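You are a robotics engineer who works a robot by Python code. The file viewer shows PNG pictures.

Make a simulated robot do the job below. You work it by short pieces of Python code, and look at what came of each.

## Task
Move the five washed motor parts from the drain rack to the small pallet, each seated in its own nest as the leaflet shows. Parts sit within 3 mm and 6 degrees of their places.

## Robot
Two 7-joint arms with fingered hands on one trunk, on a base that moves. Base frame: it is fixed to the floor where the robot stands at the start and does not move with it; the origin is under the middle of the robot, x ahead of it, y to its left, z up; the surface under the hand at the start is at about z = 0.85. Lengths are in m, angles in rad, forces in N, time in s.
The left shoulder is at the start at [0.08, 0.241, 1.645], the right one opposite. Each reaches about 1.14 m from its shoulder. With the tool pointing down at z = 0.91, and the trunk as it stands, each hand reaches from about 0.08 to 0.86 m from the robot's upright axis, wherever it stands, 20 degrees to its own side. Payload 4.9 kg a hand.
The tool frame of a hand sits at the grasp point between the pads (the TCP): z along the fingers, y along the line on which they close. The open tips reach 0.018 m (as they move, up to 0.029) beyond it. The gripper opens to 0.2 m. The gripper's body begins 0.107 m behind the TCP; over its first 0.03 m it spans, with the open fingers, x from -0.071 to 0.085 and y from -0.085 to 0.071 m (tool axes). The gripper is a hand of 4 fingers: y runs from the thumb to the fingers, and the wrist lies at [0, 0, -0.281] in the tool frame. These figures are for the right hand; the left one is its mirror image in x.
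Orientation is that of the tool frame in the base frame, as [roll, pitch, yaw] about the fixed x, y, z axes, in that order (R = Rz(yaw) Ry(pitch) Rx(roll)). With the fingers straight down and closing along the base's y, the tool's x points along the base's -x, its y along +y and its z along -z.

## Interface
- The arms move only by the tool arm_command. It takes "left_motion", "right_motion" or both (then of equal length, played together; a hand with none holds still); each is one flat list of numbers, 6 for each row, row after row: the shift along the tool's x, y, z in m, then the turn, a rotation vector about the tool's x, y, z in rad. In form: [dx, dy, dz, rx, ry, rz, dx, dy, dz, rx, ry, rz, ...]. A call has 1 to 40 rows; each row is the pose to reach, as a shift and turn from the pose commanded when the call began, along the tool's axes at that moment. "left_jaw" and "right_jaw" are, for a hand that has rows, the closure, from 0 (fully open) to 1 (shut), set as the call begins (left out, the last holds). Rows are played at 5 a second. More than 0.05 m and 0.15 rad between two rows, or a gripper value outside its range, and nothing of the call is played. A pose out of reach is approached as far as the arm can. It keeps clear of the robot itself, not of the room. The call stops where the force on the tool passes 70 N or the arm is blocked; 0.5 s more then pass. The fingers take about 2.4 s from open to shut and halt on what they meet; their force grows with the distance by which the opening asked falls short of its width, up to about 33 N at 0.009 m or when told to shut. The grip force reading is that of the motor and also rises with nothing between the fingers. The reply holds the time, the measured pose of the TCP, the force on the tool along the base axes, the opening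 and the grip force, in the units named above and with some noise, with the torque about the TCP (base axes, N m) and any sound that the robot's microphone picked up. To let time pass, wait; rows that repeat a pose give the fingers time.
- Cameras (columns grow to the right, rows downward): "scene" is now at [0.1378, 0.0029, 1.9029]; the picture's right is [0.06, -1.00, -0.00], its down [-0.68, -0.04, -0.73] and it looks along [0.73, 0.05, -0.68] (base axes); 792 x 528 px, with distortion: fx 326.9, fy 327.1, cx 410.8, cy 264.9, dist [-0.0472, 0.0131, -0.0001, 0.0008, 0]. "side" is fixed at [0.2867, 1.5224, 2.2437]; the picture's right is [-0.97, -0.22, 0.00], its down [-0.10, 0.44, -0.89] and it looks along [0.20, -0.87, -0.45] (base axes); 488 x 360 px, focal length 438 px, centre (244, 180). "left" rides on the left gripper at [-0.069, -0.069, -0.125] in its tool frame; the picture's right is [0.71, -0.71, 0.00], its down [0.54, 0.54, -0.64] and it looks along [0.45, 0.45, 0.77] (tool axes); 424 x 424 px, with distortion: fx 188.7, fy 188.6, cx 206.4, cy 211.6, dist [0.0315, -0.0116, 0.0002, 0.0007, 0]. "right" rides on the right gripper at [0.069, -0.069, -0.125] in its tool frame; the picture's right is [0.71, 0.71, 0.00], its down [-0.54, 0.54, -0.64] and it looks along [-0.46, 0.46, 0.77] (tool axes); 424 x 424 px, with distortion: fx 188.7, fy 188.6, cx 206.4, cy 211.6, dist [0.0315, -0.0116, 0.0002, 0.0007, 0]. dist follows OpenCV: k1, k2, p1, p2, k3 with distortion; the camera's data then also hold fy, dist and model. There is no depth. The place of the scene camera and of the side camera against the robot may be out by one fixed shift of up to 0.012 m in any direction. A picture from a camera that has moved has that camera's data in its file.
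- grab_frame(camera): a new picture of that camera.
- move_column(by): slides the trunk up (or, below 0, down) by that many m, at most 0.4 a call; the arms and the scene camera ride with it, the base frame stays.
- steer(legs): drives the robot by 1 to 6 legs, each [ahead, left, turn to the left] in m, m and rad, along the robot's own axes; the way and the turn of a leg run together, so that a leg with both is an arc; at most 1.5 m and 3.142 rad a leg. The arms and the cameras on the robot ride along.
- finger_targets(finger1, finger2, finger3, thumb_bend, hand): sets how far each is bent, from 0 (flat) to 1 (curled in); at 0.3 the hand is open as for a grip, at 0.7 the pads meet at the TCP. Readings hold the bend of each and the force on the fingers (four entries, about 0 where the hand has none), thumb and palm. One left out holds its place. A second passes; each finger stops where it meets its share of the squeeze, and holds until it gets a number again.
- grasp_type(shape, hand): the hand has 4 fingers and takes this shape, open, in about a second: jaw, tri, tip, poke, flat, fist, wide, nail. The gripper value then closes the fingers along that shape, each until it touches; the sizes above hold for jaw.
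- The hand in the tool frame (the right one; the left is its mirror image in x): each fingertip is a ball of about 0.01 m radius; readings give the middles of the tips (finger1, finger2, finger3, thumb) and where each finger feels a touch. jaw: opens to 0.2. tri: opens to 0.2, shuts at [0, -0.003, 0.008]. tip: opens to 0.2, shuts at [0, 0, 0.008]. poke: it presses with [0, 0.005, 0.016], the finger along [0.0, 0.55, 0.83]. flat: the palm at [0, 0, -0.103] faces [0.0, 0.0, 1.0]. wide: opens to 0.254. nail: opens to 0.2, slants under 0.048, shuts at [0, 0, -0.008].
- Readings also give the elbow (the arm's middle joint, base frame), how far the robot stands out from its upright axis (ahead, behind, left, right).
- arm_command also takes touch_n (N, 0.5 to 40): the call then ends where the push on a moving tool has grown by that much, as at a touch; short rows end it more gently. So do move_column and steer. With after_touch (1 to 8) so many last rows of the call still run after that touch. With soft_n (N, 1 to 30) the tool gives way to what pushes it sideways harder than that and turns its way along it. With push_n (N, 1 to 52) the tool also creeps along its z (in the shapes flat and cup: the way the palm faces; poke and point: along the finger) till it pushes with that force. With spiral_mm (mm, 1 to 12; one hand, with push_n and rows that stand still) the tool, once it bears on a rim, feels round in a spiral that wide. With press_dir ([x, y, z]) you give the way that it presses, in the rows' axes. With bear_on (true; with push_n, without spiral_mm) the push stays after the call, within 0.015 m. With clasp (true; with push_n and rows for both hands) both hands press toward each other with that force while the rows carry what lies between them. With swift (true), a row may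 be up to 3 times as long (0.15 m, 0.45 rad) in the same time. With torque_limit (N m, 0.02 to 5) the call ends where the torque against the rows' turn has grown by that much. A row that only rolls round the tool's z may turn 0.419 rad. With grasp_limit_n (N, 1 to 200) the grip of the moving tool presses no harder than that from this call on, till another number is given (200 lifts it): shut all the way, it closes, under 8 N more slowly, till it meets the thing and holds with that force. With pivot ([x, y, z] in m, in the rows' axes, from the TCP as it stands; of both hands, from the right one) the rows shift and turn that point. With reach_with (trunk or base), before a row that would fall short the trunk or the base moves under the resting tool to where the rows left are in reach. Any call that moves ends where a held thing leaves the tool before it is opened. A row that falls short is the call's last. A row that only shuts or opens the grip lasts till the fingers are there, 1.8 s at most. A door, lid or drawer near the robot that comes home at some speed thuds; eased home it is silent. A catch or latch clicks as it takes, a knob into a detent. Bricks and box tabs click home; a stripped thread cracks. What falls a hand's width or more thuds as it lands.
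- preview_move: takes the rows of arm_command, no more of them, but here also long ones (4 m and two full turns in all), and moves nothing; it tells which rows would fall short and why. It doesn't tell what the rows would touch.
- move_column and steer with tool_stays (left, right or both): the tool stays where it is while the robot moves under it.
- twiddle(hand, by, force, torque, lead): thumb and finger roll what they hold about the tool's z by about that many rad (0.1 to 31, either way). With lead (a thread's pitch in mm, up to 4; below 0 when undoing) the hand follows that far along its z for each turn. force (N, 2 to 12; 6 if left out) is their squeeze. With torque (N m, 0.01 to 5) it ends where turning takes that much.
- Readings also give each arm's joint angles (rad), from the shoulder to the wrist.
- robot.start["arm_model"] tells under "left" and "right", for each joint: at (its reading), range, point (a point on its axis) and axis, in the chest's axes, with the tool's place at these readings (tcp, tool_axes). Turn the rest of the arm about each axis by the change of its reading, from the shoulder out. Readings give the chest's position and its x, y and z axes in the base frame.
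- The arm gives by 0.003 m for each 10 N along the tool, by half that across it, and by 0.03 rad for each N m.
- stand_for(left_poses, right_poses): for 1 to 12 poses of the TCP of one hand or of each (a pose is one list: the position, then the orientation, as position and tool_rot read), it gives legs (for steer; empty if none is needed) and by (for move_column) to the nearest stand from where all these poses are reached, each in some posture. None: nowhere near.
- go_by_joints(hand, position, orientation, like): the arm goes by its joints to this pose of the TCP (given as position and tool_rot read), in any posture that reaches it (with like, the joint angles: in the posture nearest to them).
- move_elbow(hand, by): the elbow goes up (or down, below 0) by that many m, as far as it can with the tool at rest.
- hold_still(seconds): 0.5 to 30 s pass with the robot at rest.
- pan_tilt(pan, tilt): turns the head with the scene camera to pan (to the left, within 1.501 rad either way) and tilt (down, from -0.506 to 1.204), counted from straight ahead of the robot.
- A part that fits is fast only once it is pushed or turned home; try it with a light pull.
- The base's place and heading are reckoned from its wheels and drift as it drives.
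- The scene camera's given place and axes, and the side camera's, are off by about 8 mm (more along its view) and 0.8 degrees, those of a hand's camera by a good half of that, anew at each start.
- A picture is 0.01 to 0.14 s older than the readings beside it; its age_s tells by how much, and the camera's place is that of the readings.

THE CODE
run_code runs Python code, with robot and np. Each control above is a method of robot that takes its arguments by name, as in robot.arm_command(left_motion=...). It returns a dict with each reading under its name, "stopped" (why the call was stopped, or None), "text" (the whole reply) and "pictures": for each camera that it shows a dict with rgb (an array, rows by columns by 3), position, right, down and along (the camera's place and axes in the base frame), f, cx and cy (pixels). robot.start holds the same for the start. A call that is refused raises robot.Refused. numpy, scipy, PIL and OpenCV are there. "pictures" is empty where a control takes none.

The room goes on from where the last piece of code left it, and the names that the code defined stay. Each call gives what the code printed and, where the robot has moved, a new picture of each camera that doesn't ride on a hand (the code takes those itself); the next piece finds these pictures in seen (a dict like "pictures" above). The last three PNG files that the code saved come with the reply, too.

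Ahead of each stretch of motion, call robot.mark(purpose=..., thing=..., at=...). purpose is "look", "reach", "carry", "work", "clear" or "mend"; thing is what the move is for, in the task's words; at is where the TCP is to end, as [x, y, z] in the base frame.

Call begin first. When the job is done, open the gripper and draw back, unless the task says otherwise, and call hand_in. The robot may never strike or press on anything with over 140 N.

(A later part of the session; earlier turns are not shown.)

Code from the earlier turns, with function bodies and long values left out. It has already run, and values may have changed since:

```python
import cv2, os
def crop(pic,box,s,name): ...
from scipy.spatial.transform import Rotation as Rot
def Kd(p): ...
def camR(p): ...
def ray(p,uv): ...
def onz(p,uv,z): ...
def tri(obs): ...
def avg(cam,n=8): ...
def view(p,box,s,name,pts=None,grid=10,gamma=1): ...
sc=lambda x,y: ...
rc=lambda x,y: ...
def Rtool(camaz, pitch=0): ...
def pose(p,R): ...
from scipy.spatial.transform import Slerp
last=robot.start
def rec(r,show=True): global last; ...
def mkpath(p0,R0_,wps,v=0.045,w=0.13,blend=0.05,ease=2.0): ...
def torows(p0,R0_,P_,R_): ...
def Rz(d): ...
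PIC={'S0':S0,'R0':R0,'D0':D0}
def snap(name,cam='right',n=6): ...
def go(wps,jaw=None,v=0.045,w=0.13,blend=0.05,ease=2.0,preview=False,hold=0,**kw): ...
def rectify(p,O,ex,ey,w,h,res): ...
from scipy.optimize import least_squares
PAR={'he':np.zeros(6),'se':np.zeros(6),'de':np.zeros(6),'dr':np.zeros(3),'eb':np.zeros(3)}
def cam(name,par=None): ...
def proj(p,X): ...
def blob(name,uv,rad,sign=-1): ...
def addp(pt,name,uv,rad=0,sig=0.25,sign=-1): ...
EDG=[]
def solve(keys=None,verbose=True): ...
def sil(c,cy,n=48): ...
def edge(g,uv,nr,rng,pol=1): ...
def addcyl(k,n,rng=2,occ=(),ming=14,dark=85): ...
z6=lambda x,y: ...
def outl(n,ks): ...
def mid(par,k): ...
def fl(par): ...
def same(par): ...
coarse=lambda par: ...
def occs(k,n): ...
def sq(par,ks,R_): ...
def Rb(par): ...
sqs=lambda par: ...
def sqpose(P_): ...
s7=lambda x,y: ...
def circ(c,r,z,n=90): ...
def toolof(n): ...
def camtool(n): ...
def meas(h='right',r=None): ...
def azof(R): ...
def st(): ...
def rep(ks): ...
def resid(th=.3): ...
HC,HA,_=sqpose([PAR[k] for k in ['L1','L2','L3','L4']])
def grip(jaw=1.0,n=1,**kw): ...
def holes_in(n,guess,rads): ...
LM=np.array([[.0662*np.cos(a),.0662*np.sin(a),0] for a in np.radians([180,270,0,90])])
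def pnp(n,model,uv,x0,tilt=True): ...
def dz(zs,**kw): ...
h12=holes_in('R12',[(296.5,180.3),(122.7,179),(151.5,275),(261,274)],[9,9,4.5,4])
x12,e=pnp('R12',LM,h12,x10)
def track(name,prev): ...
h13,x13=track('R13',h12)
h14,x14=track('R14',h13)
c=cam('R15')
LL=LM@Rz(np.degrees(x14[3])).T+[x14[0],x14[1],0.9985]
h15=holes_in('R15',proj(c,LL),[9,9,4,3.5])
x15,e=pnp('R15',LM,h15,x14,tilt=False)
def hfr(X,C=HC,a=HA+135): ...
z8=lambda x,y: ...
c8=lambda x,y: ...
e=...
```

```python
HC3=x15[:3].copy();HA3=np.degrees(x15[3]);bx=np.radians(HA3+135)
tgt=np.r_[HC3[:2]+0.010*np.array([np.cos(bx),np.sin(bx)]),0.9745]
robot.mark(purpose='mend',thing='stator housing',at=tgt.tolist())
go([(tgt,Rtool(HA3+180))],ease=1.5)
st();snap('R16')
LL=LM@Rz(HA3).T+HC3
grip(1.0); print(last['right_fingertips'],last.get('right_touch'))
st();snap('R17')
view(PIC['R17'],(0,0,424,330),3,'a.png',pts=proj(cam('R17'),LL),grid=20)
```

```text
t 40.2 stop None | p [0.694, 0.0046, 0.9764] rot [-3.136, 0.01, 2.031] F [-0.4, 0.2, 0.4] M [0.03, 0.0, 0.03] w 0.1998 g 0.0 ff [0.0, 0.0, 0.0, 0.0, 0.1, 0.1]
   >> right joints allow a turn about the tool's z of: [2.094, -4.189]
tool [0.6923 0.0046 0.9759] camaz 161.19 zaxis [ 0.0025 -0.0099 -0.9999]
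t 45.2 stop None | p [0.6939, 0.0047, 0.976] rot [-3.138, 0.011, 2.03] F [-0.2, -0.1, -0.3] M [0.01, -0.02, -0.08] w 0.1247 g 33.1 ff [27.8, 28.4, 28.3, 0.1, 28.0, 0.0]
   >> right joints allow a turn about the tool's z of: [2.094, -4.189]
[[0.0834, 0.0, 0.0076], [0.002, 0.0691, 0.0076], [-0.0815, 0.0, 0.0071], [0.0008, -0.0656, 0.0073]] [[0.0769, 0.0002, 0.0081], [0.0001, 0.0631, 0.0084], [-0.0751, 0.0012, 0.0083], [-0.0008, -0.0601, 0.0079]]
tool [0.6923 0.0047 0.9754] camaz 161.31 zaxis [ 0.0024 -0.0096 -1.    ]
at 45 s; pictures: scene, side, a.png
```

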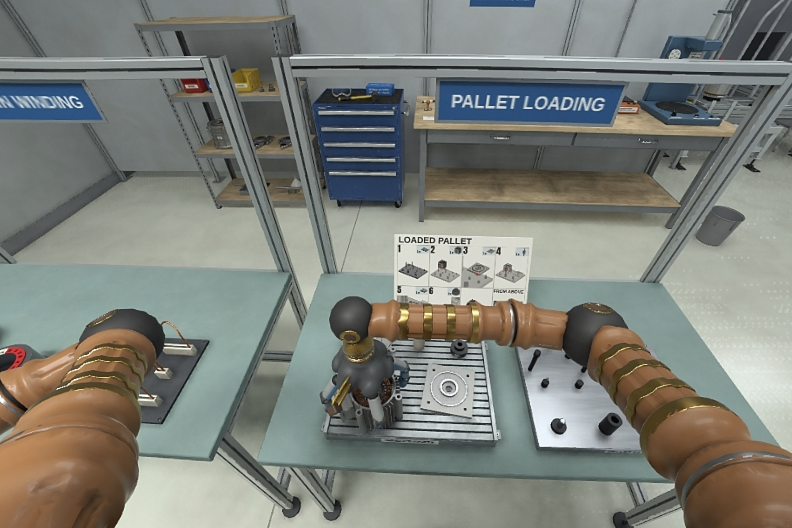

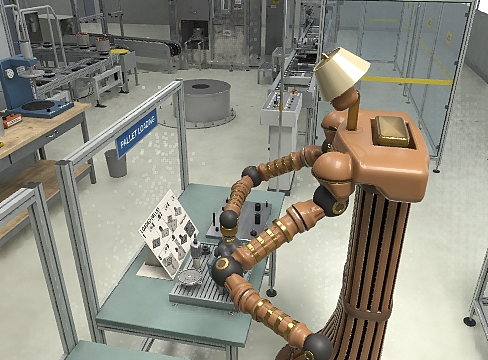

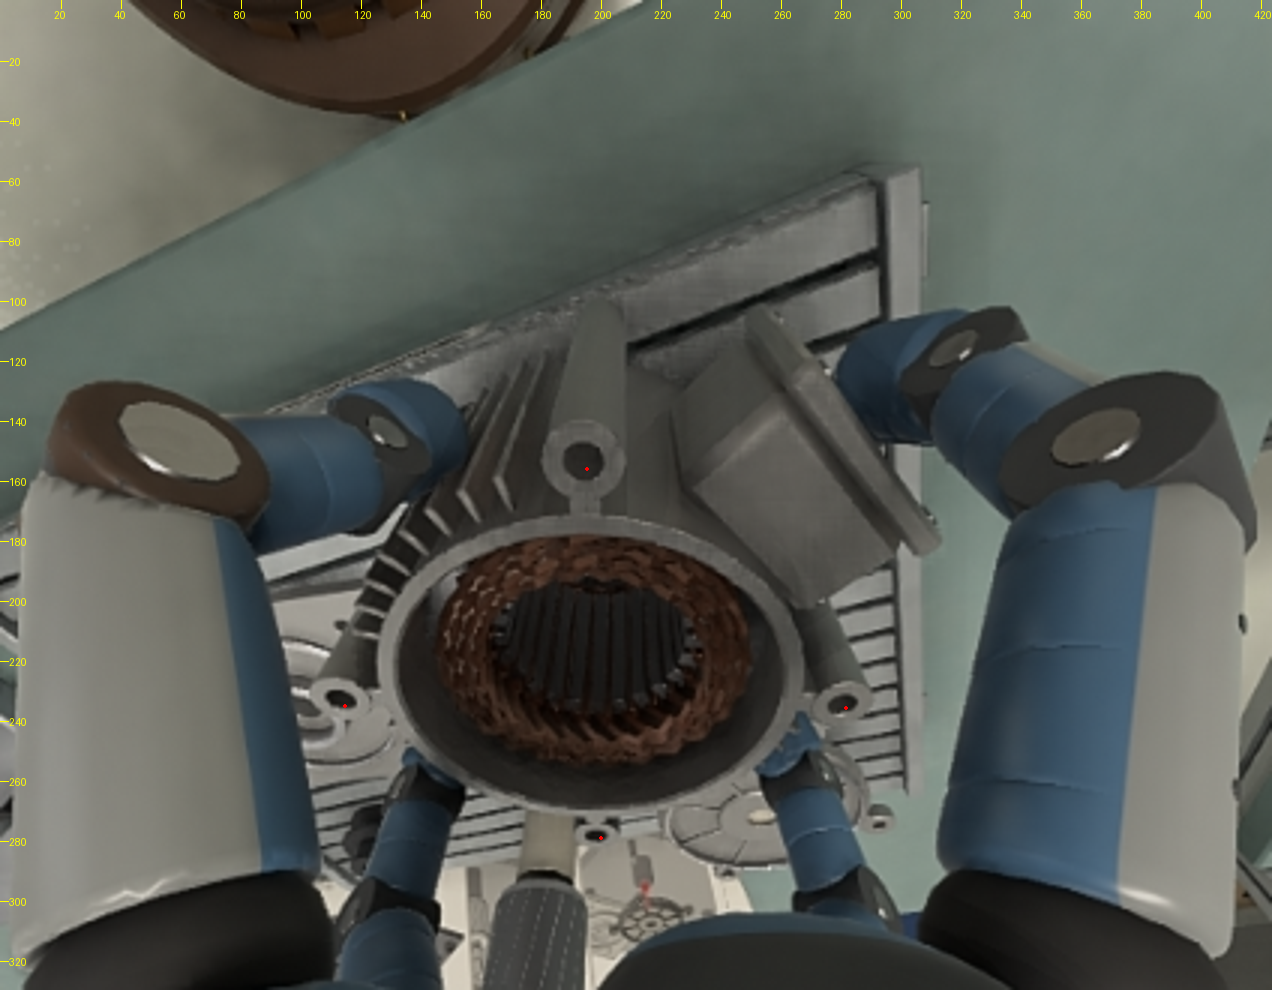

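```python
RADS=[9,6,3.5,6]
def track(name,prev,x0,new=True):
    if new: snap(name,n=3)
    h=holes_in(name,prev,RADS); x,e=pnp(name,LM,h,x0); tp,tR=toolof(name)
    print(name,x,'err %.2f'%e,'in tool',tR.T@(x[:3]-tp)); return h,x
h17,x17=track('R17',[(194,152.5),(113,233),(198.5,277.7),(280,234.5)],x15,False)
dz(list(np.arange(1,12)*.002)+[.022]); print(last.get('right_mean force'),last['right_fingertips'],last.get('right_touch'))
st();h18,x18=track('R18',h17,x17);print(h18-h17)
view(PIC['R18'],(0,0,424,330),3,'a.png',pts=np.r_[h17,h18],grid=20)
```

```text
R17 [ 0.6982 -0.0057  0.9983 -0.3311 -0.0007 -0.0088] err 0.12 in tool [-0.0122  0.0006 -0.0227]
t 48.3 stop None | p [0.6926, 0.0052, 1.0] rot [-3.139, 0.008, 2.034] F [-1.0, 0.9, -38.1] M [0.22, 0.16, 0.03] w 0.1249 g 32.7 ff [29.8, 29.3, 29.9, 0.0, 29.0, 0.1]
   >> right joints allow a turn about the tool's z of: [2.094, -4.189]
None [[0.0835, -0.001, 0.0079], [0.002, 0.0691, 0.0076], [-0.081, 0.0, 0.009], [0.0008, -0.0656, 0.0073]] [[0.0752, -0.0009, 0.0076], [0.0007, 0.063, 0.0077], [-0.0742, 0.0013, 0.0083], [-0.0012, -0.0599, 0.0085]]
tool [0.6925 0.005  0.9989] camaz 161.44 zaxis [-0.001  -0.0088 -1.    ]
R18 [ 0.6988 -0.0053  1.0205 -0.3233  0.0027  0.001 ] err 0.03 in tool [-0.0121  0.001  -0.0215]
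[[-0.0605 -0.3337]
 [ 1.1709 -0.5869]
 [ 0.7959 -1.4722]
 [-0.1257 -1.1453]]
at 48 s; pictures: scene, side, a.png
```

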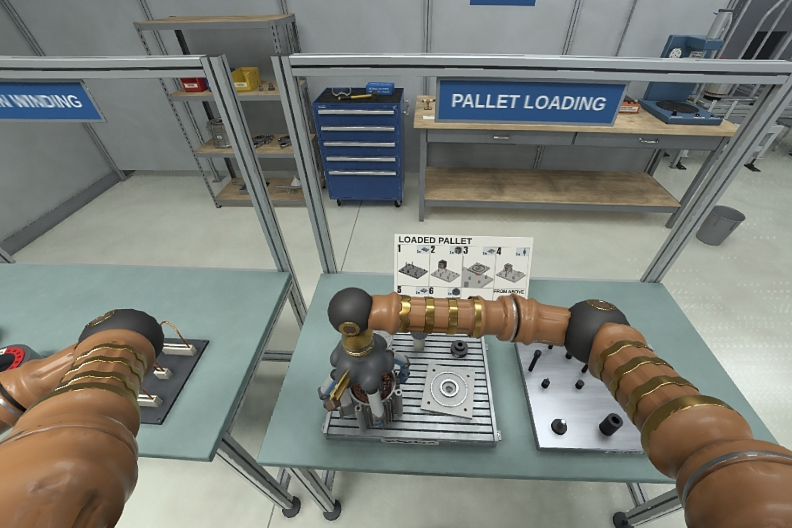

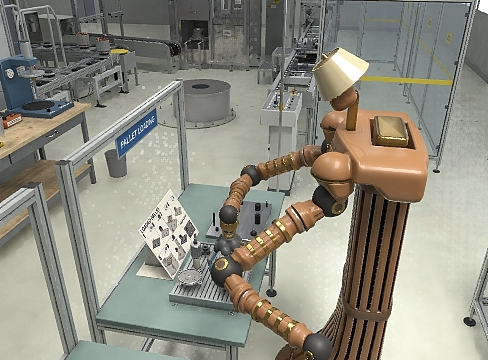

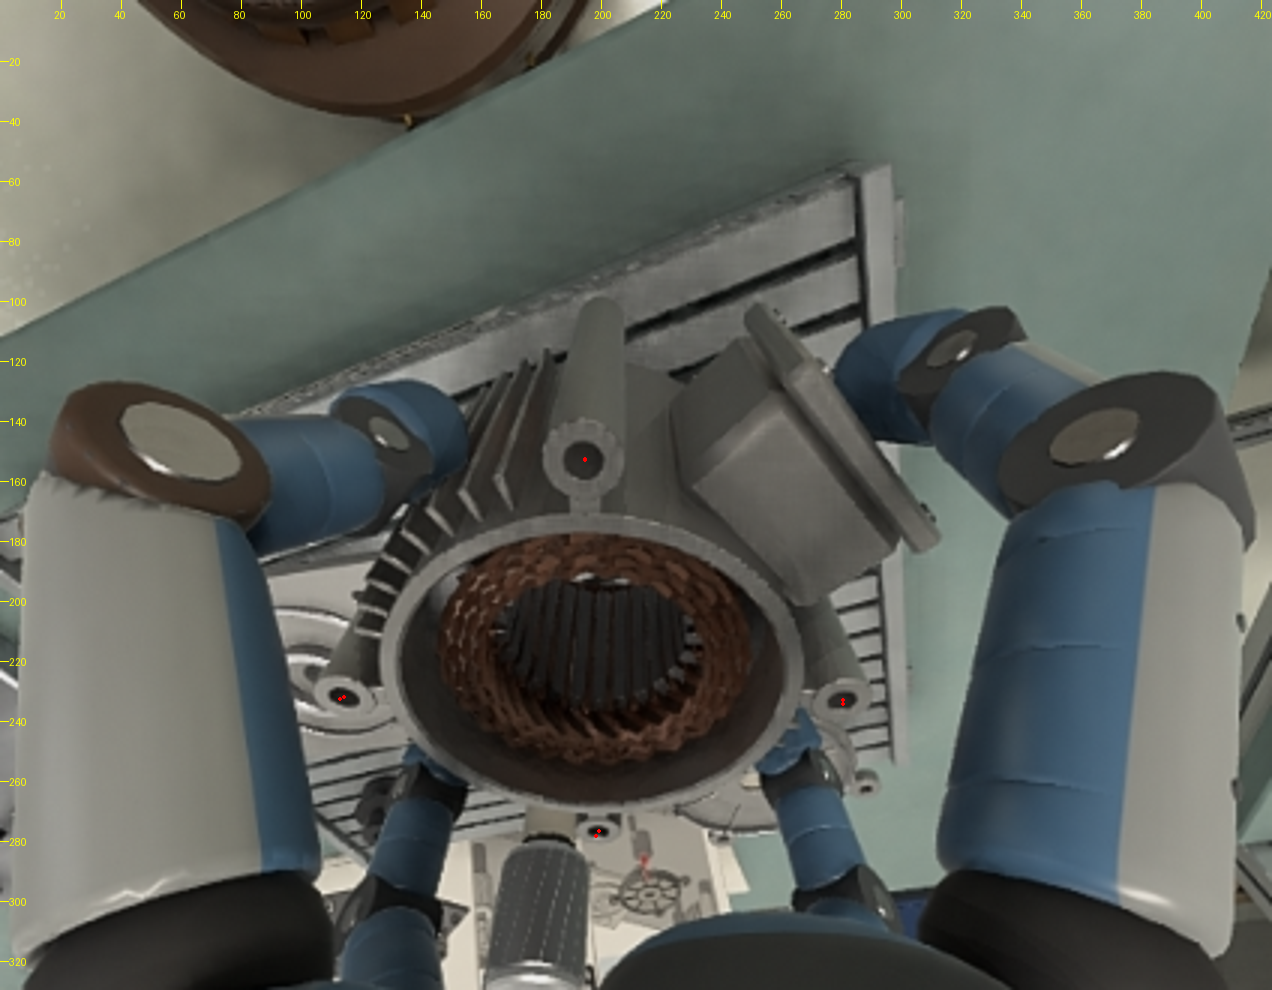

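```python
def Rof(x): return (Rot.from_rotvec([x[4],x[5],0])*Rot.from_rotvec([0,0,x[3]])).as_matrix()
def tool_for(name,x,C,yaw):
    tp,tR=toolof(name); D=Rz(yaw)@Rof(x).T
    return np.array(C)+D@(tp-x[:3]),D@tR
NH,na,_=sqpose([PAR[k][[0,1,4]] for k in ['H1','H2','H3','H4']]);NHA=na%90;print(NH,NHA)
HH=0.108
tp,tR=tool_for('R18',x18,[NH[0],NH[1],0.974+HH],NHA);print(tp,azof(tR),tR[:,2])
p,R=meas(); sl=Slerp([0,1],Rot.from_matrix([R,tR]))
wp=[(p+[0,0,.05],R),([0.715,-0.24,tp[2]+.003],sl(.5).as_matrix()),(tp,tR)]
go(wp,v=0.021,w=.06,blend=0.1,ease=7,preview=True)
robot.mark(purpose='carry',thing='stator housing',at=[tp[0],tp[1],0.975])
go(wp,v=0.021,w=.06,blend=0.1,ease=7)
st();h19,x19=track('R19',h18,np.r_[NH[:2],0.974+HH,np.radians(NHA),0,0]);print(h19-h18)
view(PIC['R19'],(0,0,424,330),3,'a.png',pts=np.r_[h19,outl('R19',['T3','K','G1','G4','G2','PD','H2'])],grid=20)
```

```text
[ 0.8419 -0.501   0.8902] 45.95238546836455
[ 0.8301 -0.5023  1.0604] 225.9135282820298 [ 0.0104 -0.0049 -0.9999]
35 every row is in reach
right fingertips at the last pose, as now bent (base frame): [[0.748, -0.504, 1.052], [0.828, -0.433, 1.053], [0.912, -0.501, 1.054], [0.832, -0.568, 1.054]]
t 56.0 stop None | p [0.8322, -0.5048, 1.0597] rot [-3.133, 0.016, -3.128] F [-0.1, -0.7, -36.9] M [-0.03, 0.27, 0.0] w 0.1249 g 32.8 ff [29.6, 29.1, 30.2, 0.1, 28.5, 0.1]
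   >> right joints allow a turn about the tool's z of: [4.014, -2.094]
tool [ 0.8316 -0.5046  1.0618] camaz 225.86 zaxis [ 0.0163 -0.0072 -0.9998]
R19 [ 0.8436 -0.503   1.0828  0.8021 -0.0056 -0.0043] err 0.19 in tool [-0.0124  0.0012 -0.0208]
[[-0.021   0.33  ]
 [ 0.373  -0.2973]
 [ 0.3246 -0.62  ]
 [-0.4821 -0.4774]]
at 56 s; pictures: scene, side, a.png
```

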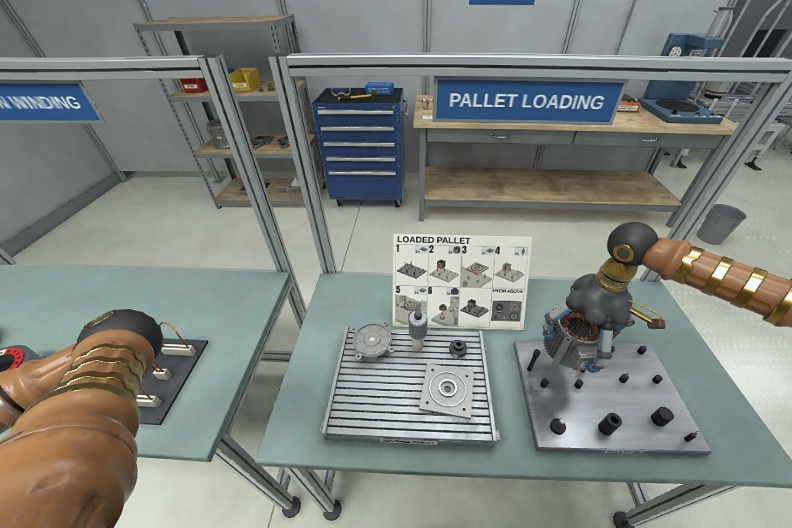

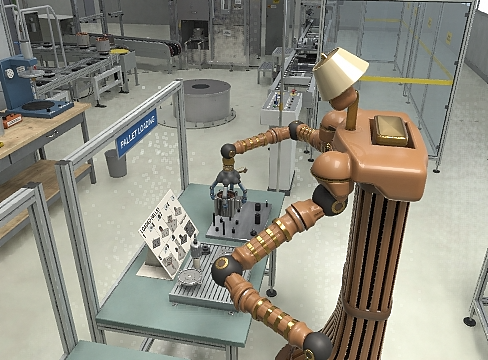

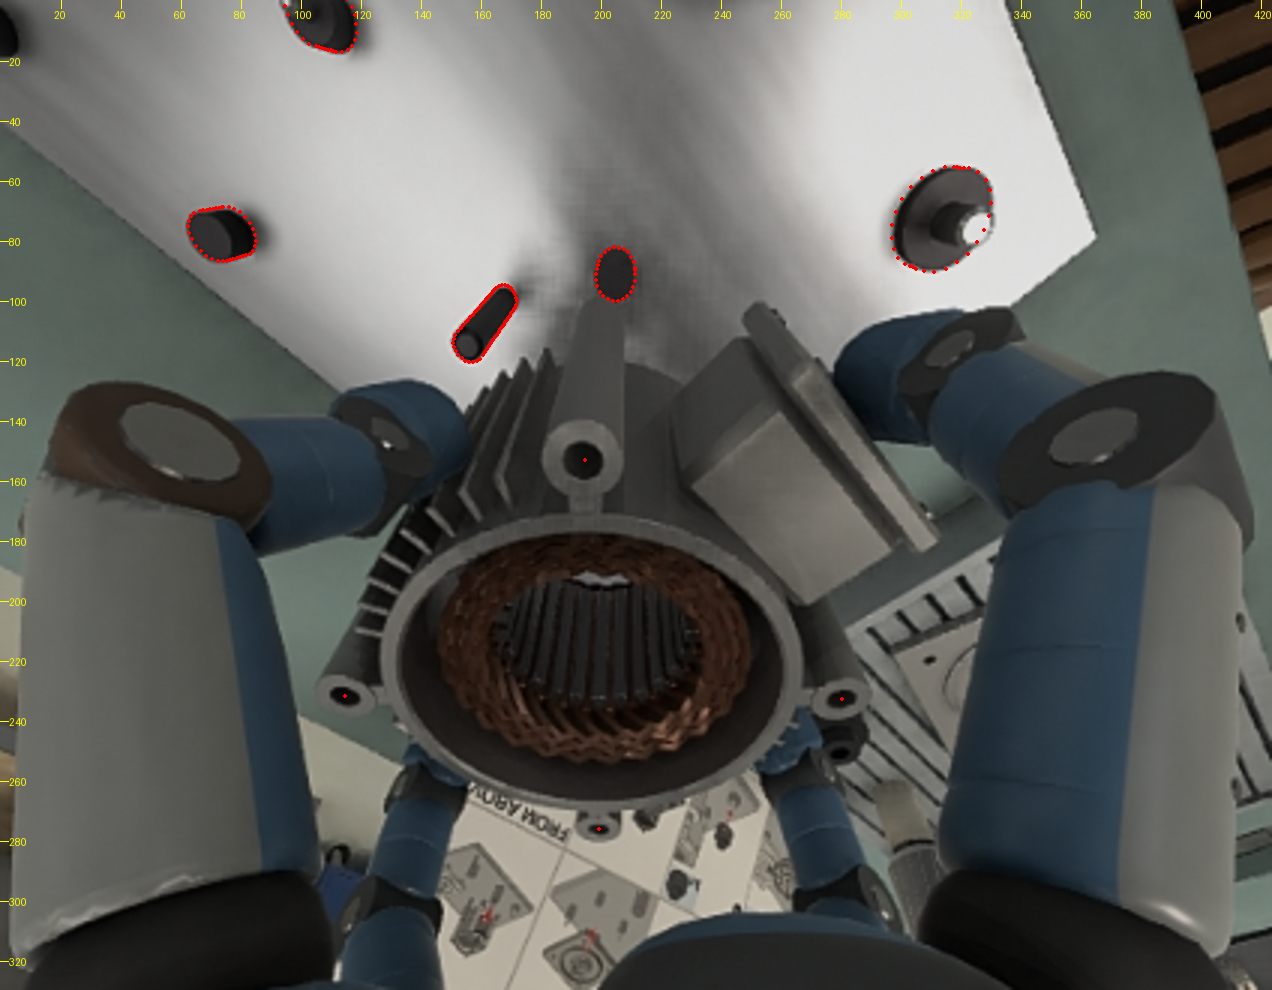

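```python
def localize(n,ks,occ=None,sp=.0012,sr=.0025,pts=()):
    p=PIC[n]; cam(n)
    if '_p0' not in p: p['_p0']=(p['position'].copy(),camR(p))
    def setp(x):
        R=cv2.Rodrigues(x[3:].copy())[0]@p['_p0'][1]; p.update(position=p['_p0'][0]+x[:3],_R=R,right=R[:,0],down=R[:,1],along=R[:,2])
    x=np.zeros(6); keep=list(EDG)
    for rng in (2.5,1.2):
        setp(x); EDG[:]=[]
        for k in ks: addcyl(k,n,rng,occs(k,n)+list((occ or {}).get(k,[])))
        E=list(EDG)
        def res(x):
            setp(x);c=cam(n);o=[x[:3]/sp,x[3:]/sr]
            for k,_,a,t,uv,nr,s in E:
                x_,y_,r_,z0,z1=PAR[k]; o.append((((proj(c,np.c_[x_+r_*np.cos(a),y_+r_*np.sin(a),z0+(z1-z0)*t])-uv)*nr).sum(1)+PAR['eb'][0])/s)
            for X,uv in pts: o.append((proj(c,X)[0]-uv)/.25)
            return np.concatenate(o)
        so=least_squares(res,x,loss='soft_l1',x_scale=1e-3);x=so.x
    setp(x);EDG[:]=keep; print(n,'cam corr',x,'rms %.2f'%np.sqrt(np.mean(so.fun**2)),len(so.fun)); return E
localize('R19',['T3','G4','PD','H2','G1'])
h19,x19=track('R19',h19,x19,False)
def bottom(x): return x[:3]-Rof(x)[:,2]*HH
print('bottom-nest',bottom(x19)-NH,'yaw',np.degrees(x19[3])-NHA)
def lugpts(x):
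    R=Rof(x);o=[]
    for d in (0,HH): o.append((circ(LM[0],.008,-d,30))@R.T+x[:3])
    return np.concatenate(o)
view(PIC['R19'],(140,70,290,180),8,'a.png',pts=np.r_[proj(cam('R19'),lugpts(x19)),outl('R19',['T3','H2'])],gamma=.7)
```

```text
R19 cam corr [ 0.0005  0.0017 -0.0012 -0.0055  0.0024 -0.0024] rms 0.46 287
R19 [ 0.8441 -0.502   1.081   0.7998 -0.0112 -0.0019] err 0.19 in tool [-0.0124  0.0012 -0.0208]
bottom-nest [ 0.0023 -0.0022  0.0828] yaw -0.12758749622286558
at 56 s; pictures: a.png
```

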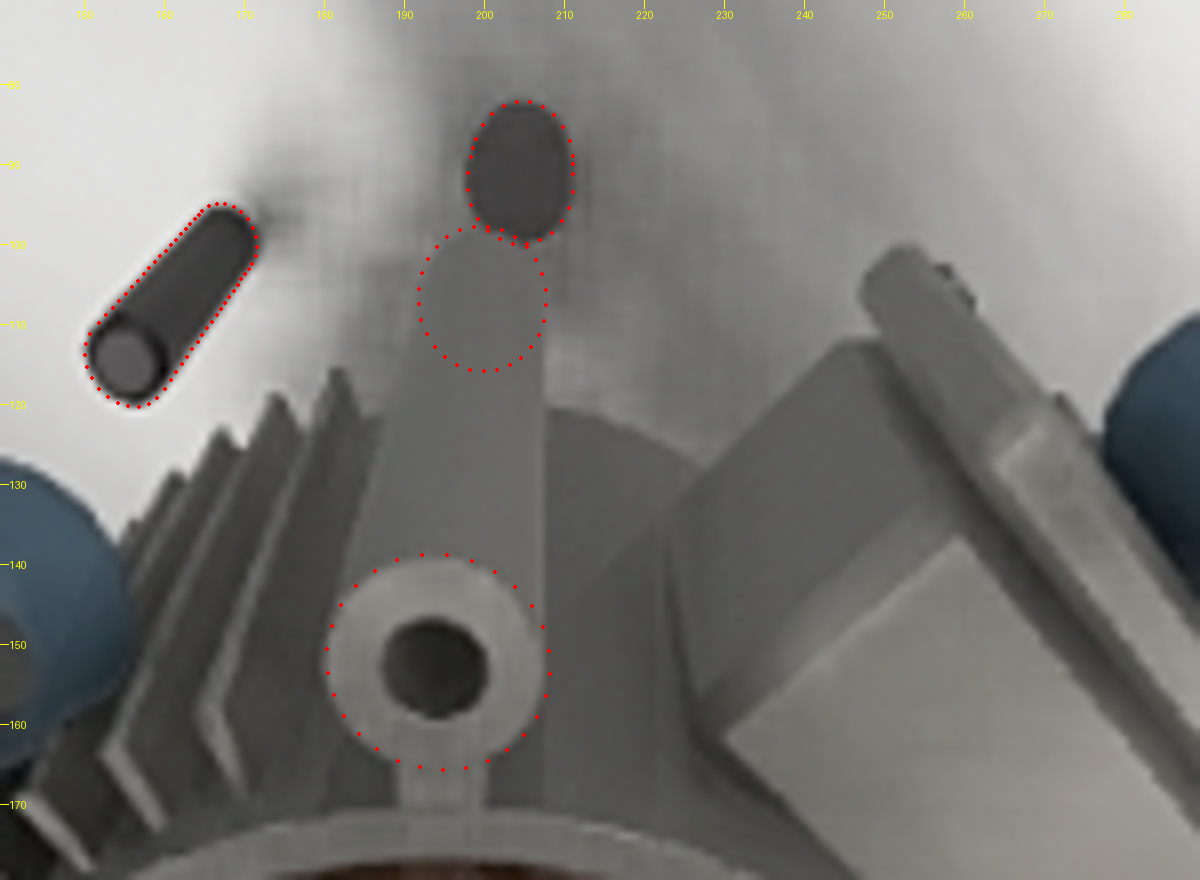

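```python
def go(wps,jaw=None,v=0.045,w=0.13,blend=0.05,ease=2.0,preview=False,hold=0,base=None,**kw):
    p0,R_0=base if base is not None else meas()
    rows=torows(p0,R_0,*mkpath(p0,R_0,wps,v,w,blend,ease))
    if hold: rows=np.r_[rows,np.repeat(rows[-1:],hold,0)]
    if preview:
        print(len(rows),robot.preview_move(right_motion=rows.ravel().tolist())['text']); return
    if jaw is not None: kw['right_jaw']=float(jaw)
    return rec(robot.arm_command(right_motion=rows.ravel().tolist(),**kw))
xx=x19.copy();xx[4:]*=0.7
tp,tR=tool_for('R19',xx,[NH[0],NH[1],NH[2]+0.018+HH],NHA)
go([(tp+[0,0,.04],tR),(tp,tR)],v=0.011,ease=3,blend=.015,base=toolof('R19'))
snap('R20',n=4)
h20,x20=track('R20',h19,x19,False);print('bottom-nest raw',bottom(x20)-NH)
view(PIC['R20'],(0,0,424,330),3,'a.png',pts=np.r_[proj(cam('R20'),lugpts(x20)),outl('R20',['T3','G4','PD','H2'])],grid=20)
```

```text
t 59.4 stop None | p [0.8299, -0.5009, 0.9962] rot [-3.139, 0.013, -3.119] F [-0.7, 0.1, -36.7] M [-0.08, 0.23, -0.01] w 0.1249 g 32.9 ff [29.6, 29.0, 30.3, 0.0, 28.5, 0.0]
   >> right joints allow a turn about the tool's z of: [4.189, -2.094]
R20 [ 0.8411 -0.4989  1.0186  0.8102 -0.0009 -0.001 ] err 0.16 in tool [-0.0125  0.0012 -0.0206]
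bottom-nest raw [-0.0007  0.002   0.0204]
at 59 s; pictures: scene, side, a.png
```

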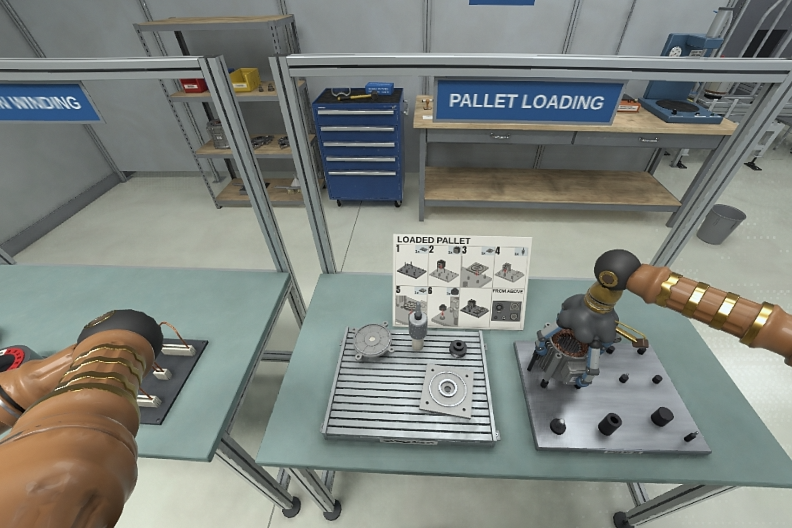

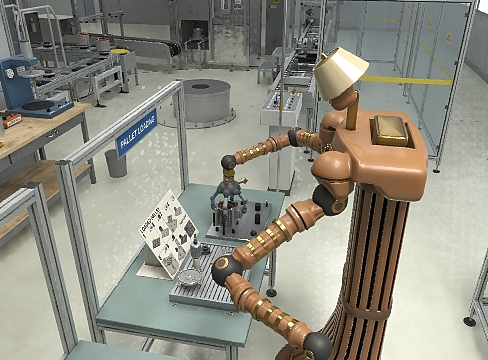

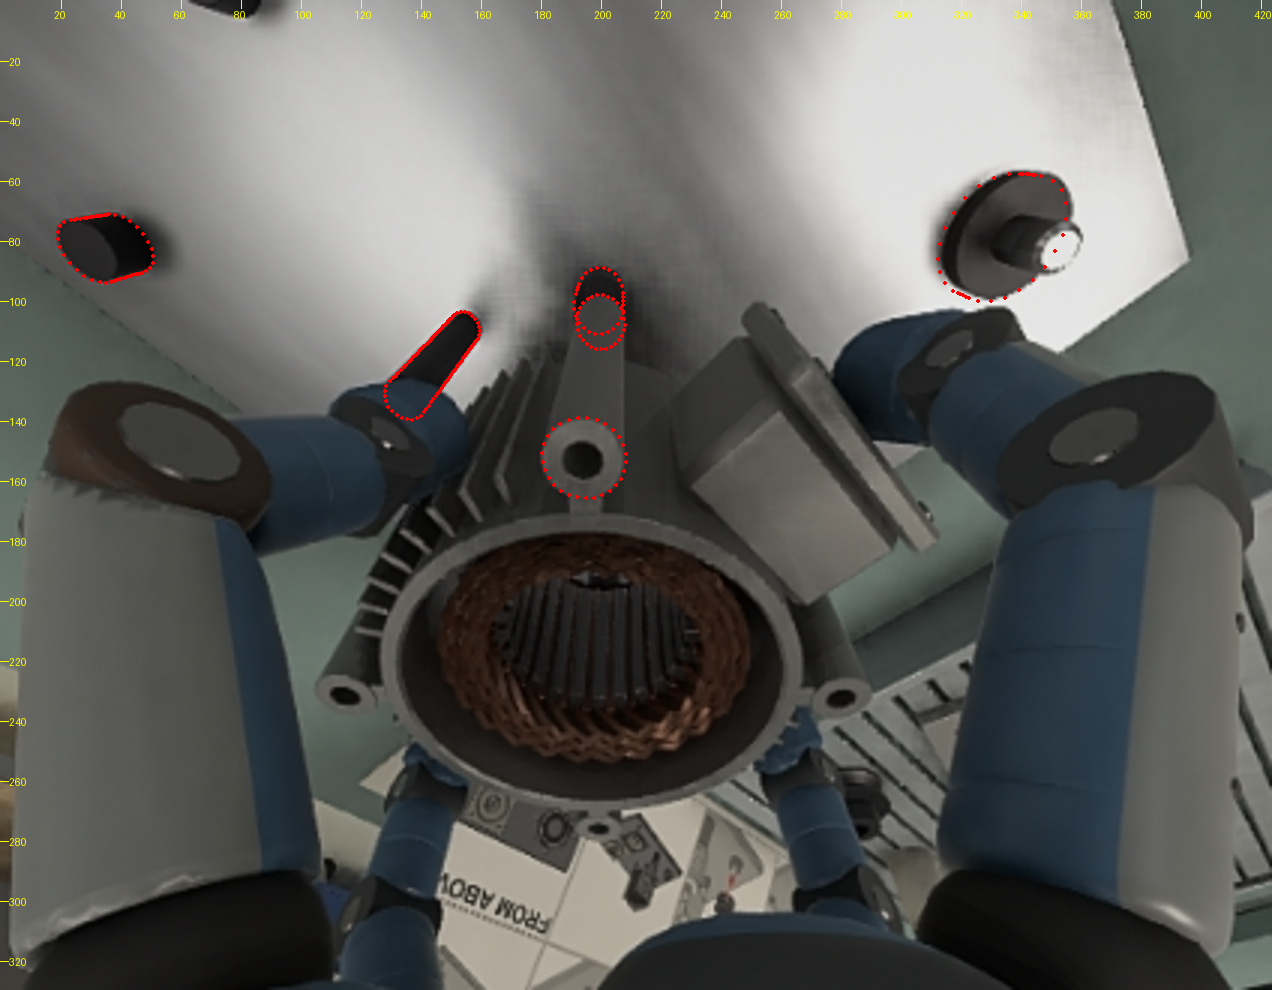

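```python
tpp,_=toolof('R20')
lugc=bottom(x20)+Rof(x20)@LM[0]
thumb=toolof('R20')[0]+toolof('R20')[1]@np.array([0,-.075,0])
E=localize('R20',['T3','G4','PD','H2'],occ={'H2':[(lugc[0],lugc[1],.009,lugc[2],lugc[2]+.1)],'T3':[(thumb[0],thumb[1],.019,thumb[2]-.018,thumb[2]+.02)]})
h20,x20=track('R20',h20,x20,False);print('bottom-nest',bottom(x20)-NH,'yaw',np.degrees(x20[3])-NHA)
view(PIC['R20'],(110,70,260,180),8,'a.png',pts=np.r_[proj(cam('R20'),lugpts(x20)),np.concatenate([e[4] for e in E])],gamma=.7)
S8=snap('S8','scene')
ll=np.concatenate([(circ(LM[i],.008,-HH,16))@Rof(x20).T+x20[:3] for i in range(4)])
view(S8,(515,320,610,400),12,'b.png',pts=np.r_[proj(cam('S8'),ll),outl('S8',['H1','H2'])],gamma=.7)
```

```text
R20 cam corr [ 0.0008  0.0001 -0.001  -0.0005 -0.0006 -0.0015] rms 0.39 192
R20 [ 0.8421 -0.499   1.0176  0.8087 -0.0013 -0.0016] err 0.16 in tool [-0.0125  0.0012 -0.0206]
bottom-nest [0.0003 0.0019 0.0194] yaw 0.385256187874063
at 59 s; pictures: a.png, b.png
```

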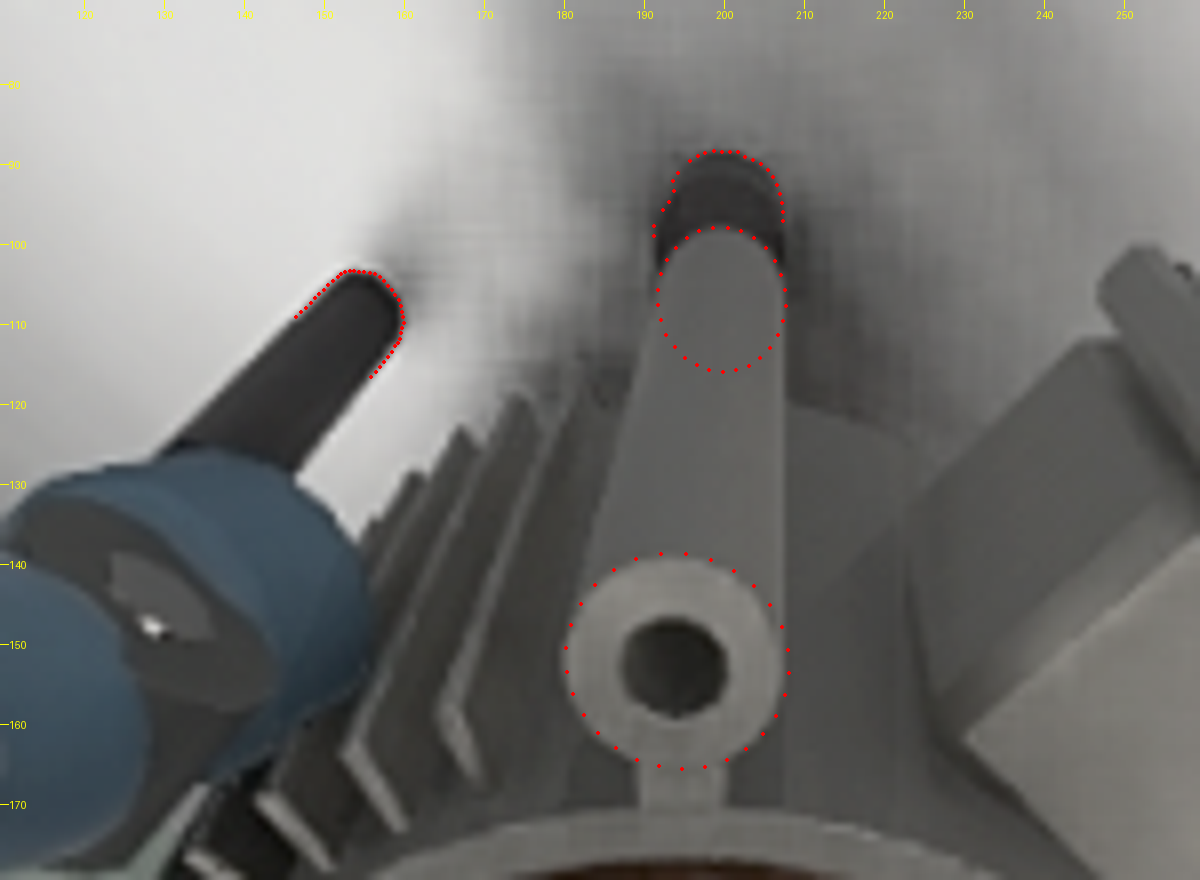

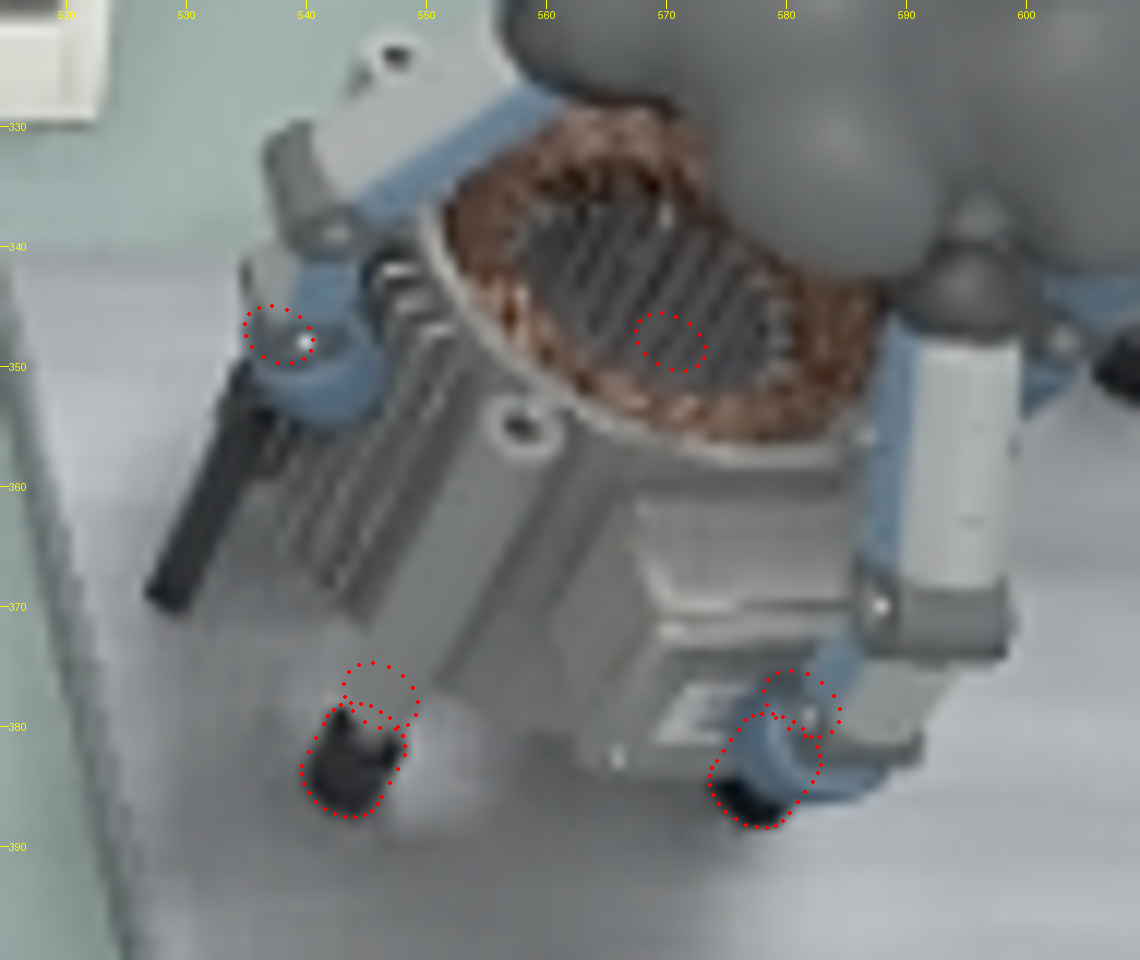

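```python
tp0,tR0=toolof('R20')
off=(NH-bottom(x20))*[.8,.8,0]
tR=Rz(-0.3)@tR0
go([(tp0+off+[0,0,-.003],tR),(tp0+off+[0,0,-.028],tR)],v=0.0025,ease=1,blend=.002,base=(tp0,tR0),touch_n=14)
snap('R21',n=4)
localize('R21',['G4','PD'])
h21,x21=track('R21',h20,x20,False);print('bottom-nest',bottom(x21)-NH,'yaw',np.degrees(x21[3])-NHA)
S9=snap('S9','scene');view(S9,(515,320,610,400),12,'b.png',gamma=.7)
view(PIC['R21'],(0,0,424,330),3,'a.png',pts=np.r_[proj(cam('R21'),lugpts(x21)),outl('R21',['T3','G4','PD','H2'])],grid=20)
```

```text
t 62.2 stop stopped in row 12 (right hand): the force on the tool changed by as much as was asked; the commanded pose now lies on the row's line, as far along as the tool got | p [0.8273, -0.5021, 0.9799] rot [3.137, 0.016, -3.13] F [-0.6, -0.9, -32.0] M [-0.13, 0.12, 0.01] w 0.1249 g 32.5 ff [29.5, 29.3, 30.6, 0.0, 29.5, 0.0]
   >> right joints allow a turn about the tool's z of: [4.189, -2.094]
   >> stopped in row 12 (right hand): the force on the tool changed by as much as was asked; the commanded pose now lies on the row's line, as far along as the tool got
R21 cam corr [ 0.0007  0.0007 -0.0011 -0.0003 -0.0005 -0.0019] rms 0.44 130
R21 [ 0.8409 -0.5014  1.0008  0.7999  0.0054 -0.0047] err 0.19 in tool [-0.0125  0.0011 -0.0205]
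bottom-nest [-0.0005  0.0002  0.0026] yaw -0.11876869003408075
at 62 s; pictures: scene, side, b.png, a.png
```

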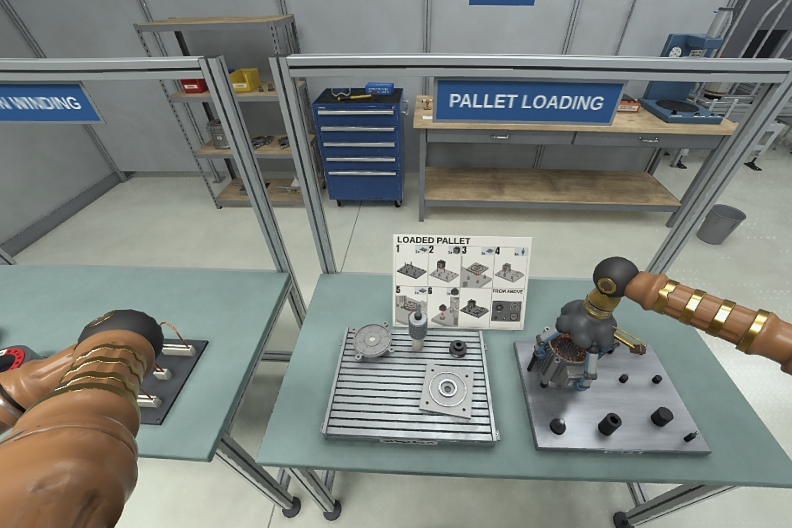

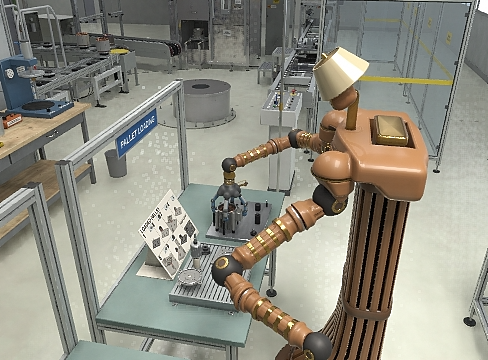

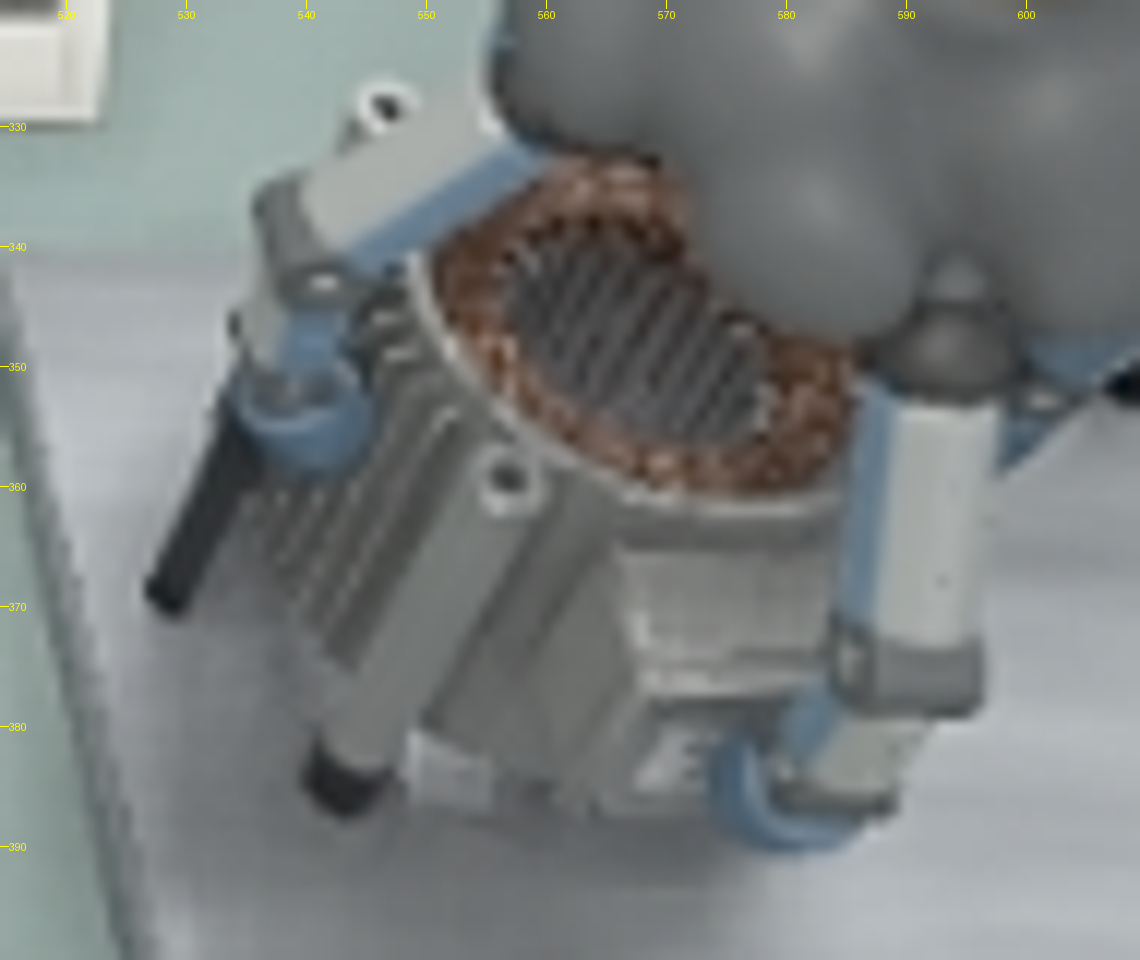

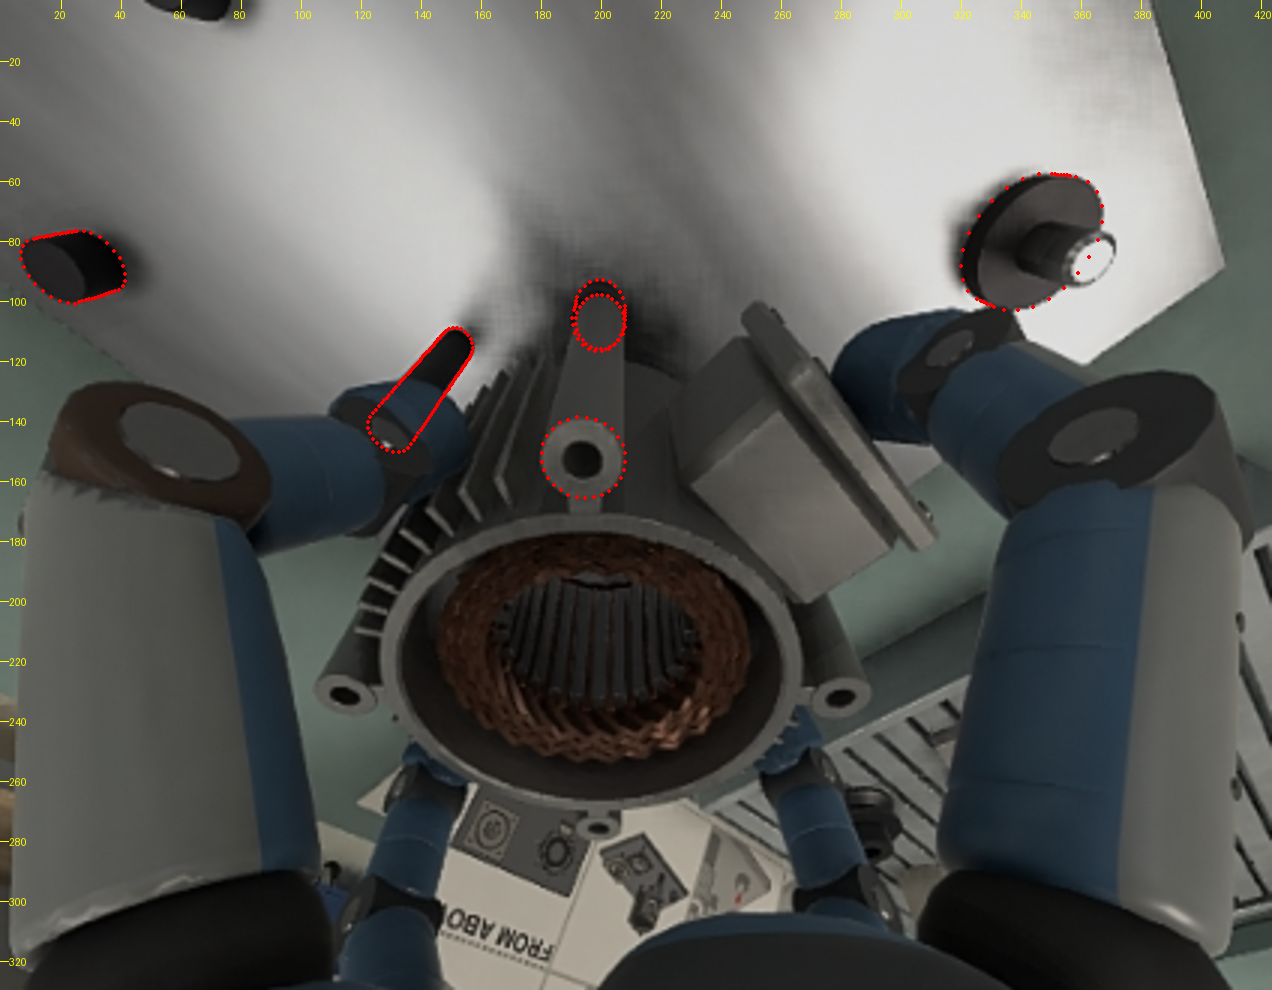

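```python
dz([-.002,-.004,-.006,-.008,-.010],touch_n=30)
snap('R22',n=4)
localize('R22',['G4','PD'])
h22,x22=track('R22',h21,x21,False);print('bottom-nest',bottom(x22)-NH,'yaw',np.degrees(x22[3])-NHA)
```

```text
t 63.5 stop None | p [0.8273, -0.502, 0.9794] rot [3.139, 0.016, -3.13] F [1.2, -3.6, -9.7] M [-0.13, 0.15, 0.03] w 0.1249 g 33.6 ff [29.1, 28.3, 30.3, 0.1, 31.3, 0.0]
   >> right joints allow a turn about the tool's z of: [4.189, -2.094]
R22 cam corr [ 0.0009  0.0005 -0.0011 -0.     -0.0001 -0.002 ] rms 0.33 130
R22 [ 0.841  -0.5015  1.0009  0.7993  0.0026 -0.0036] err 0.14 in tool [-0.0125  0.001  -0.0211]
bottom-nest [-0.0006 -0.0001  0.0027] yaw -0.15832777045272906
at 64 s; pictures: scene, side
```

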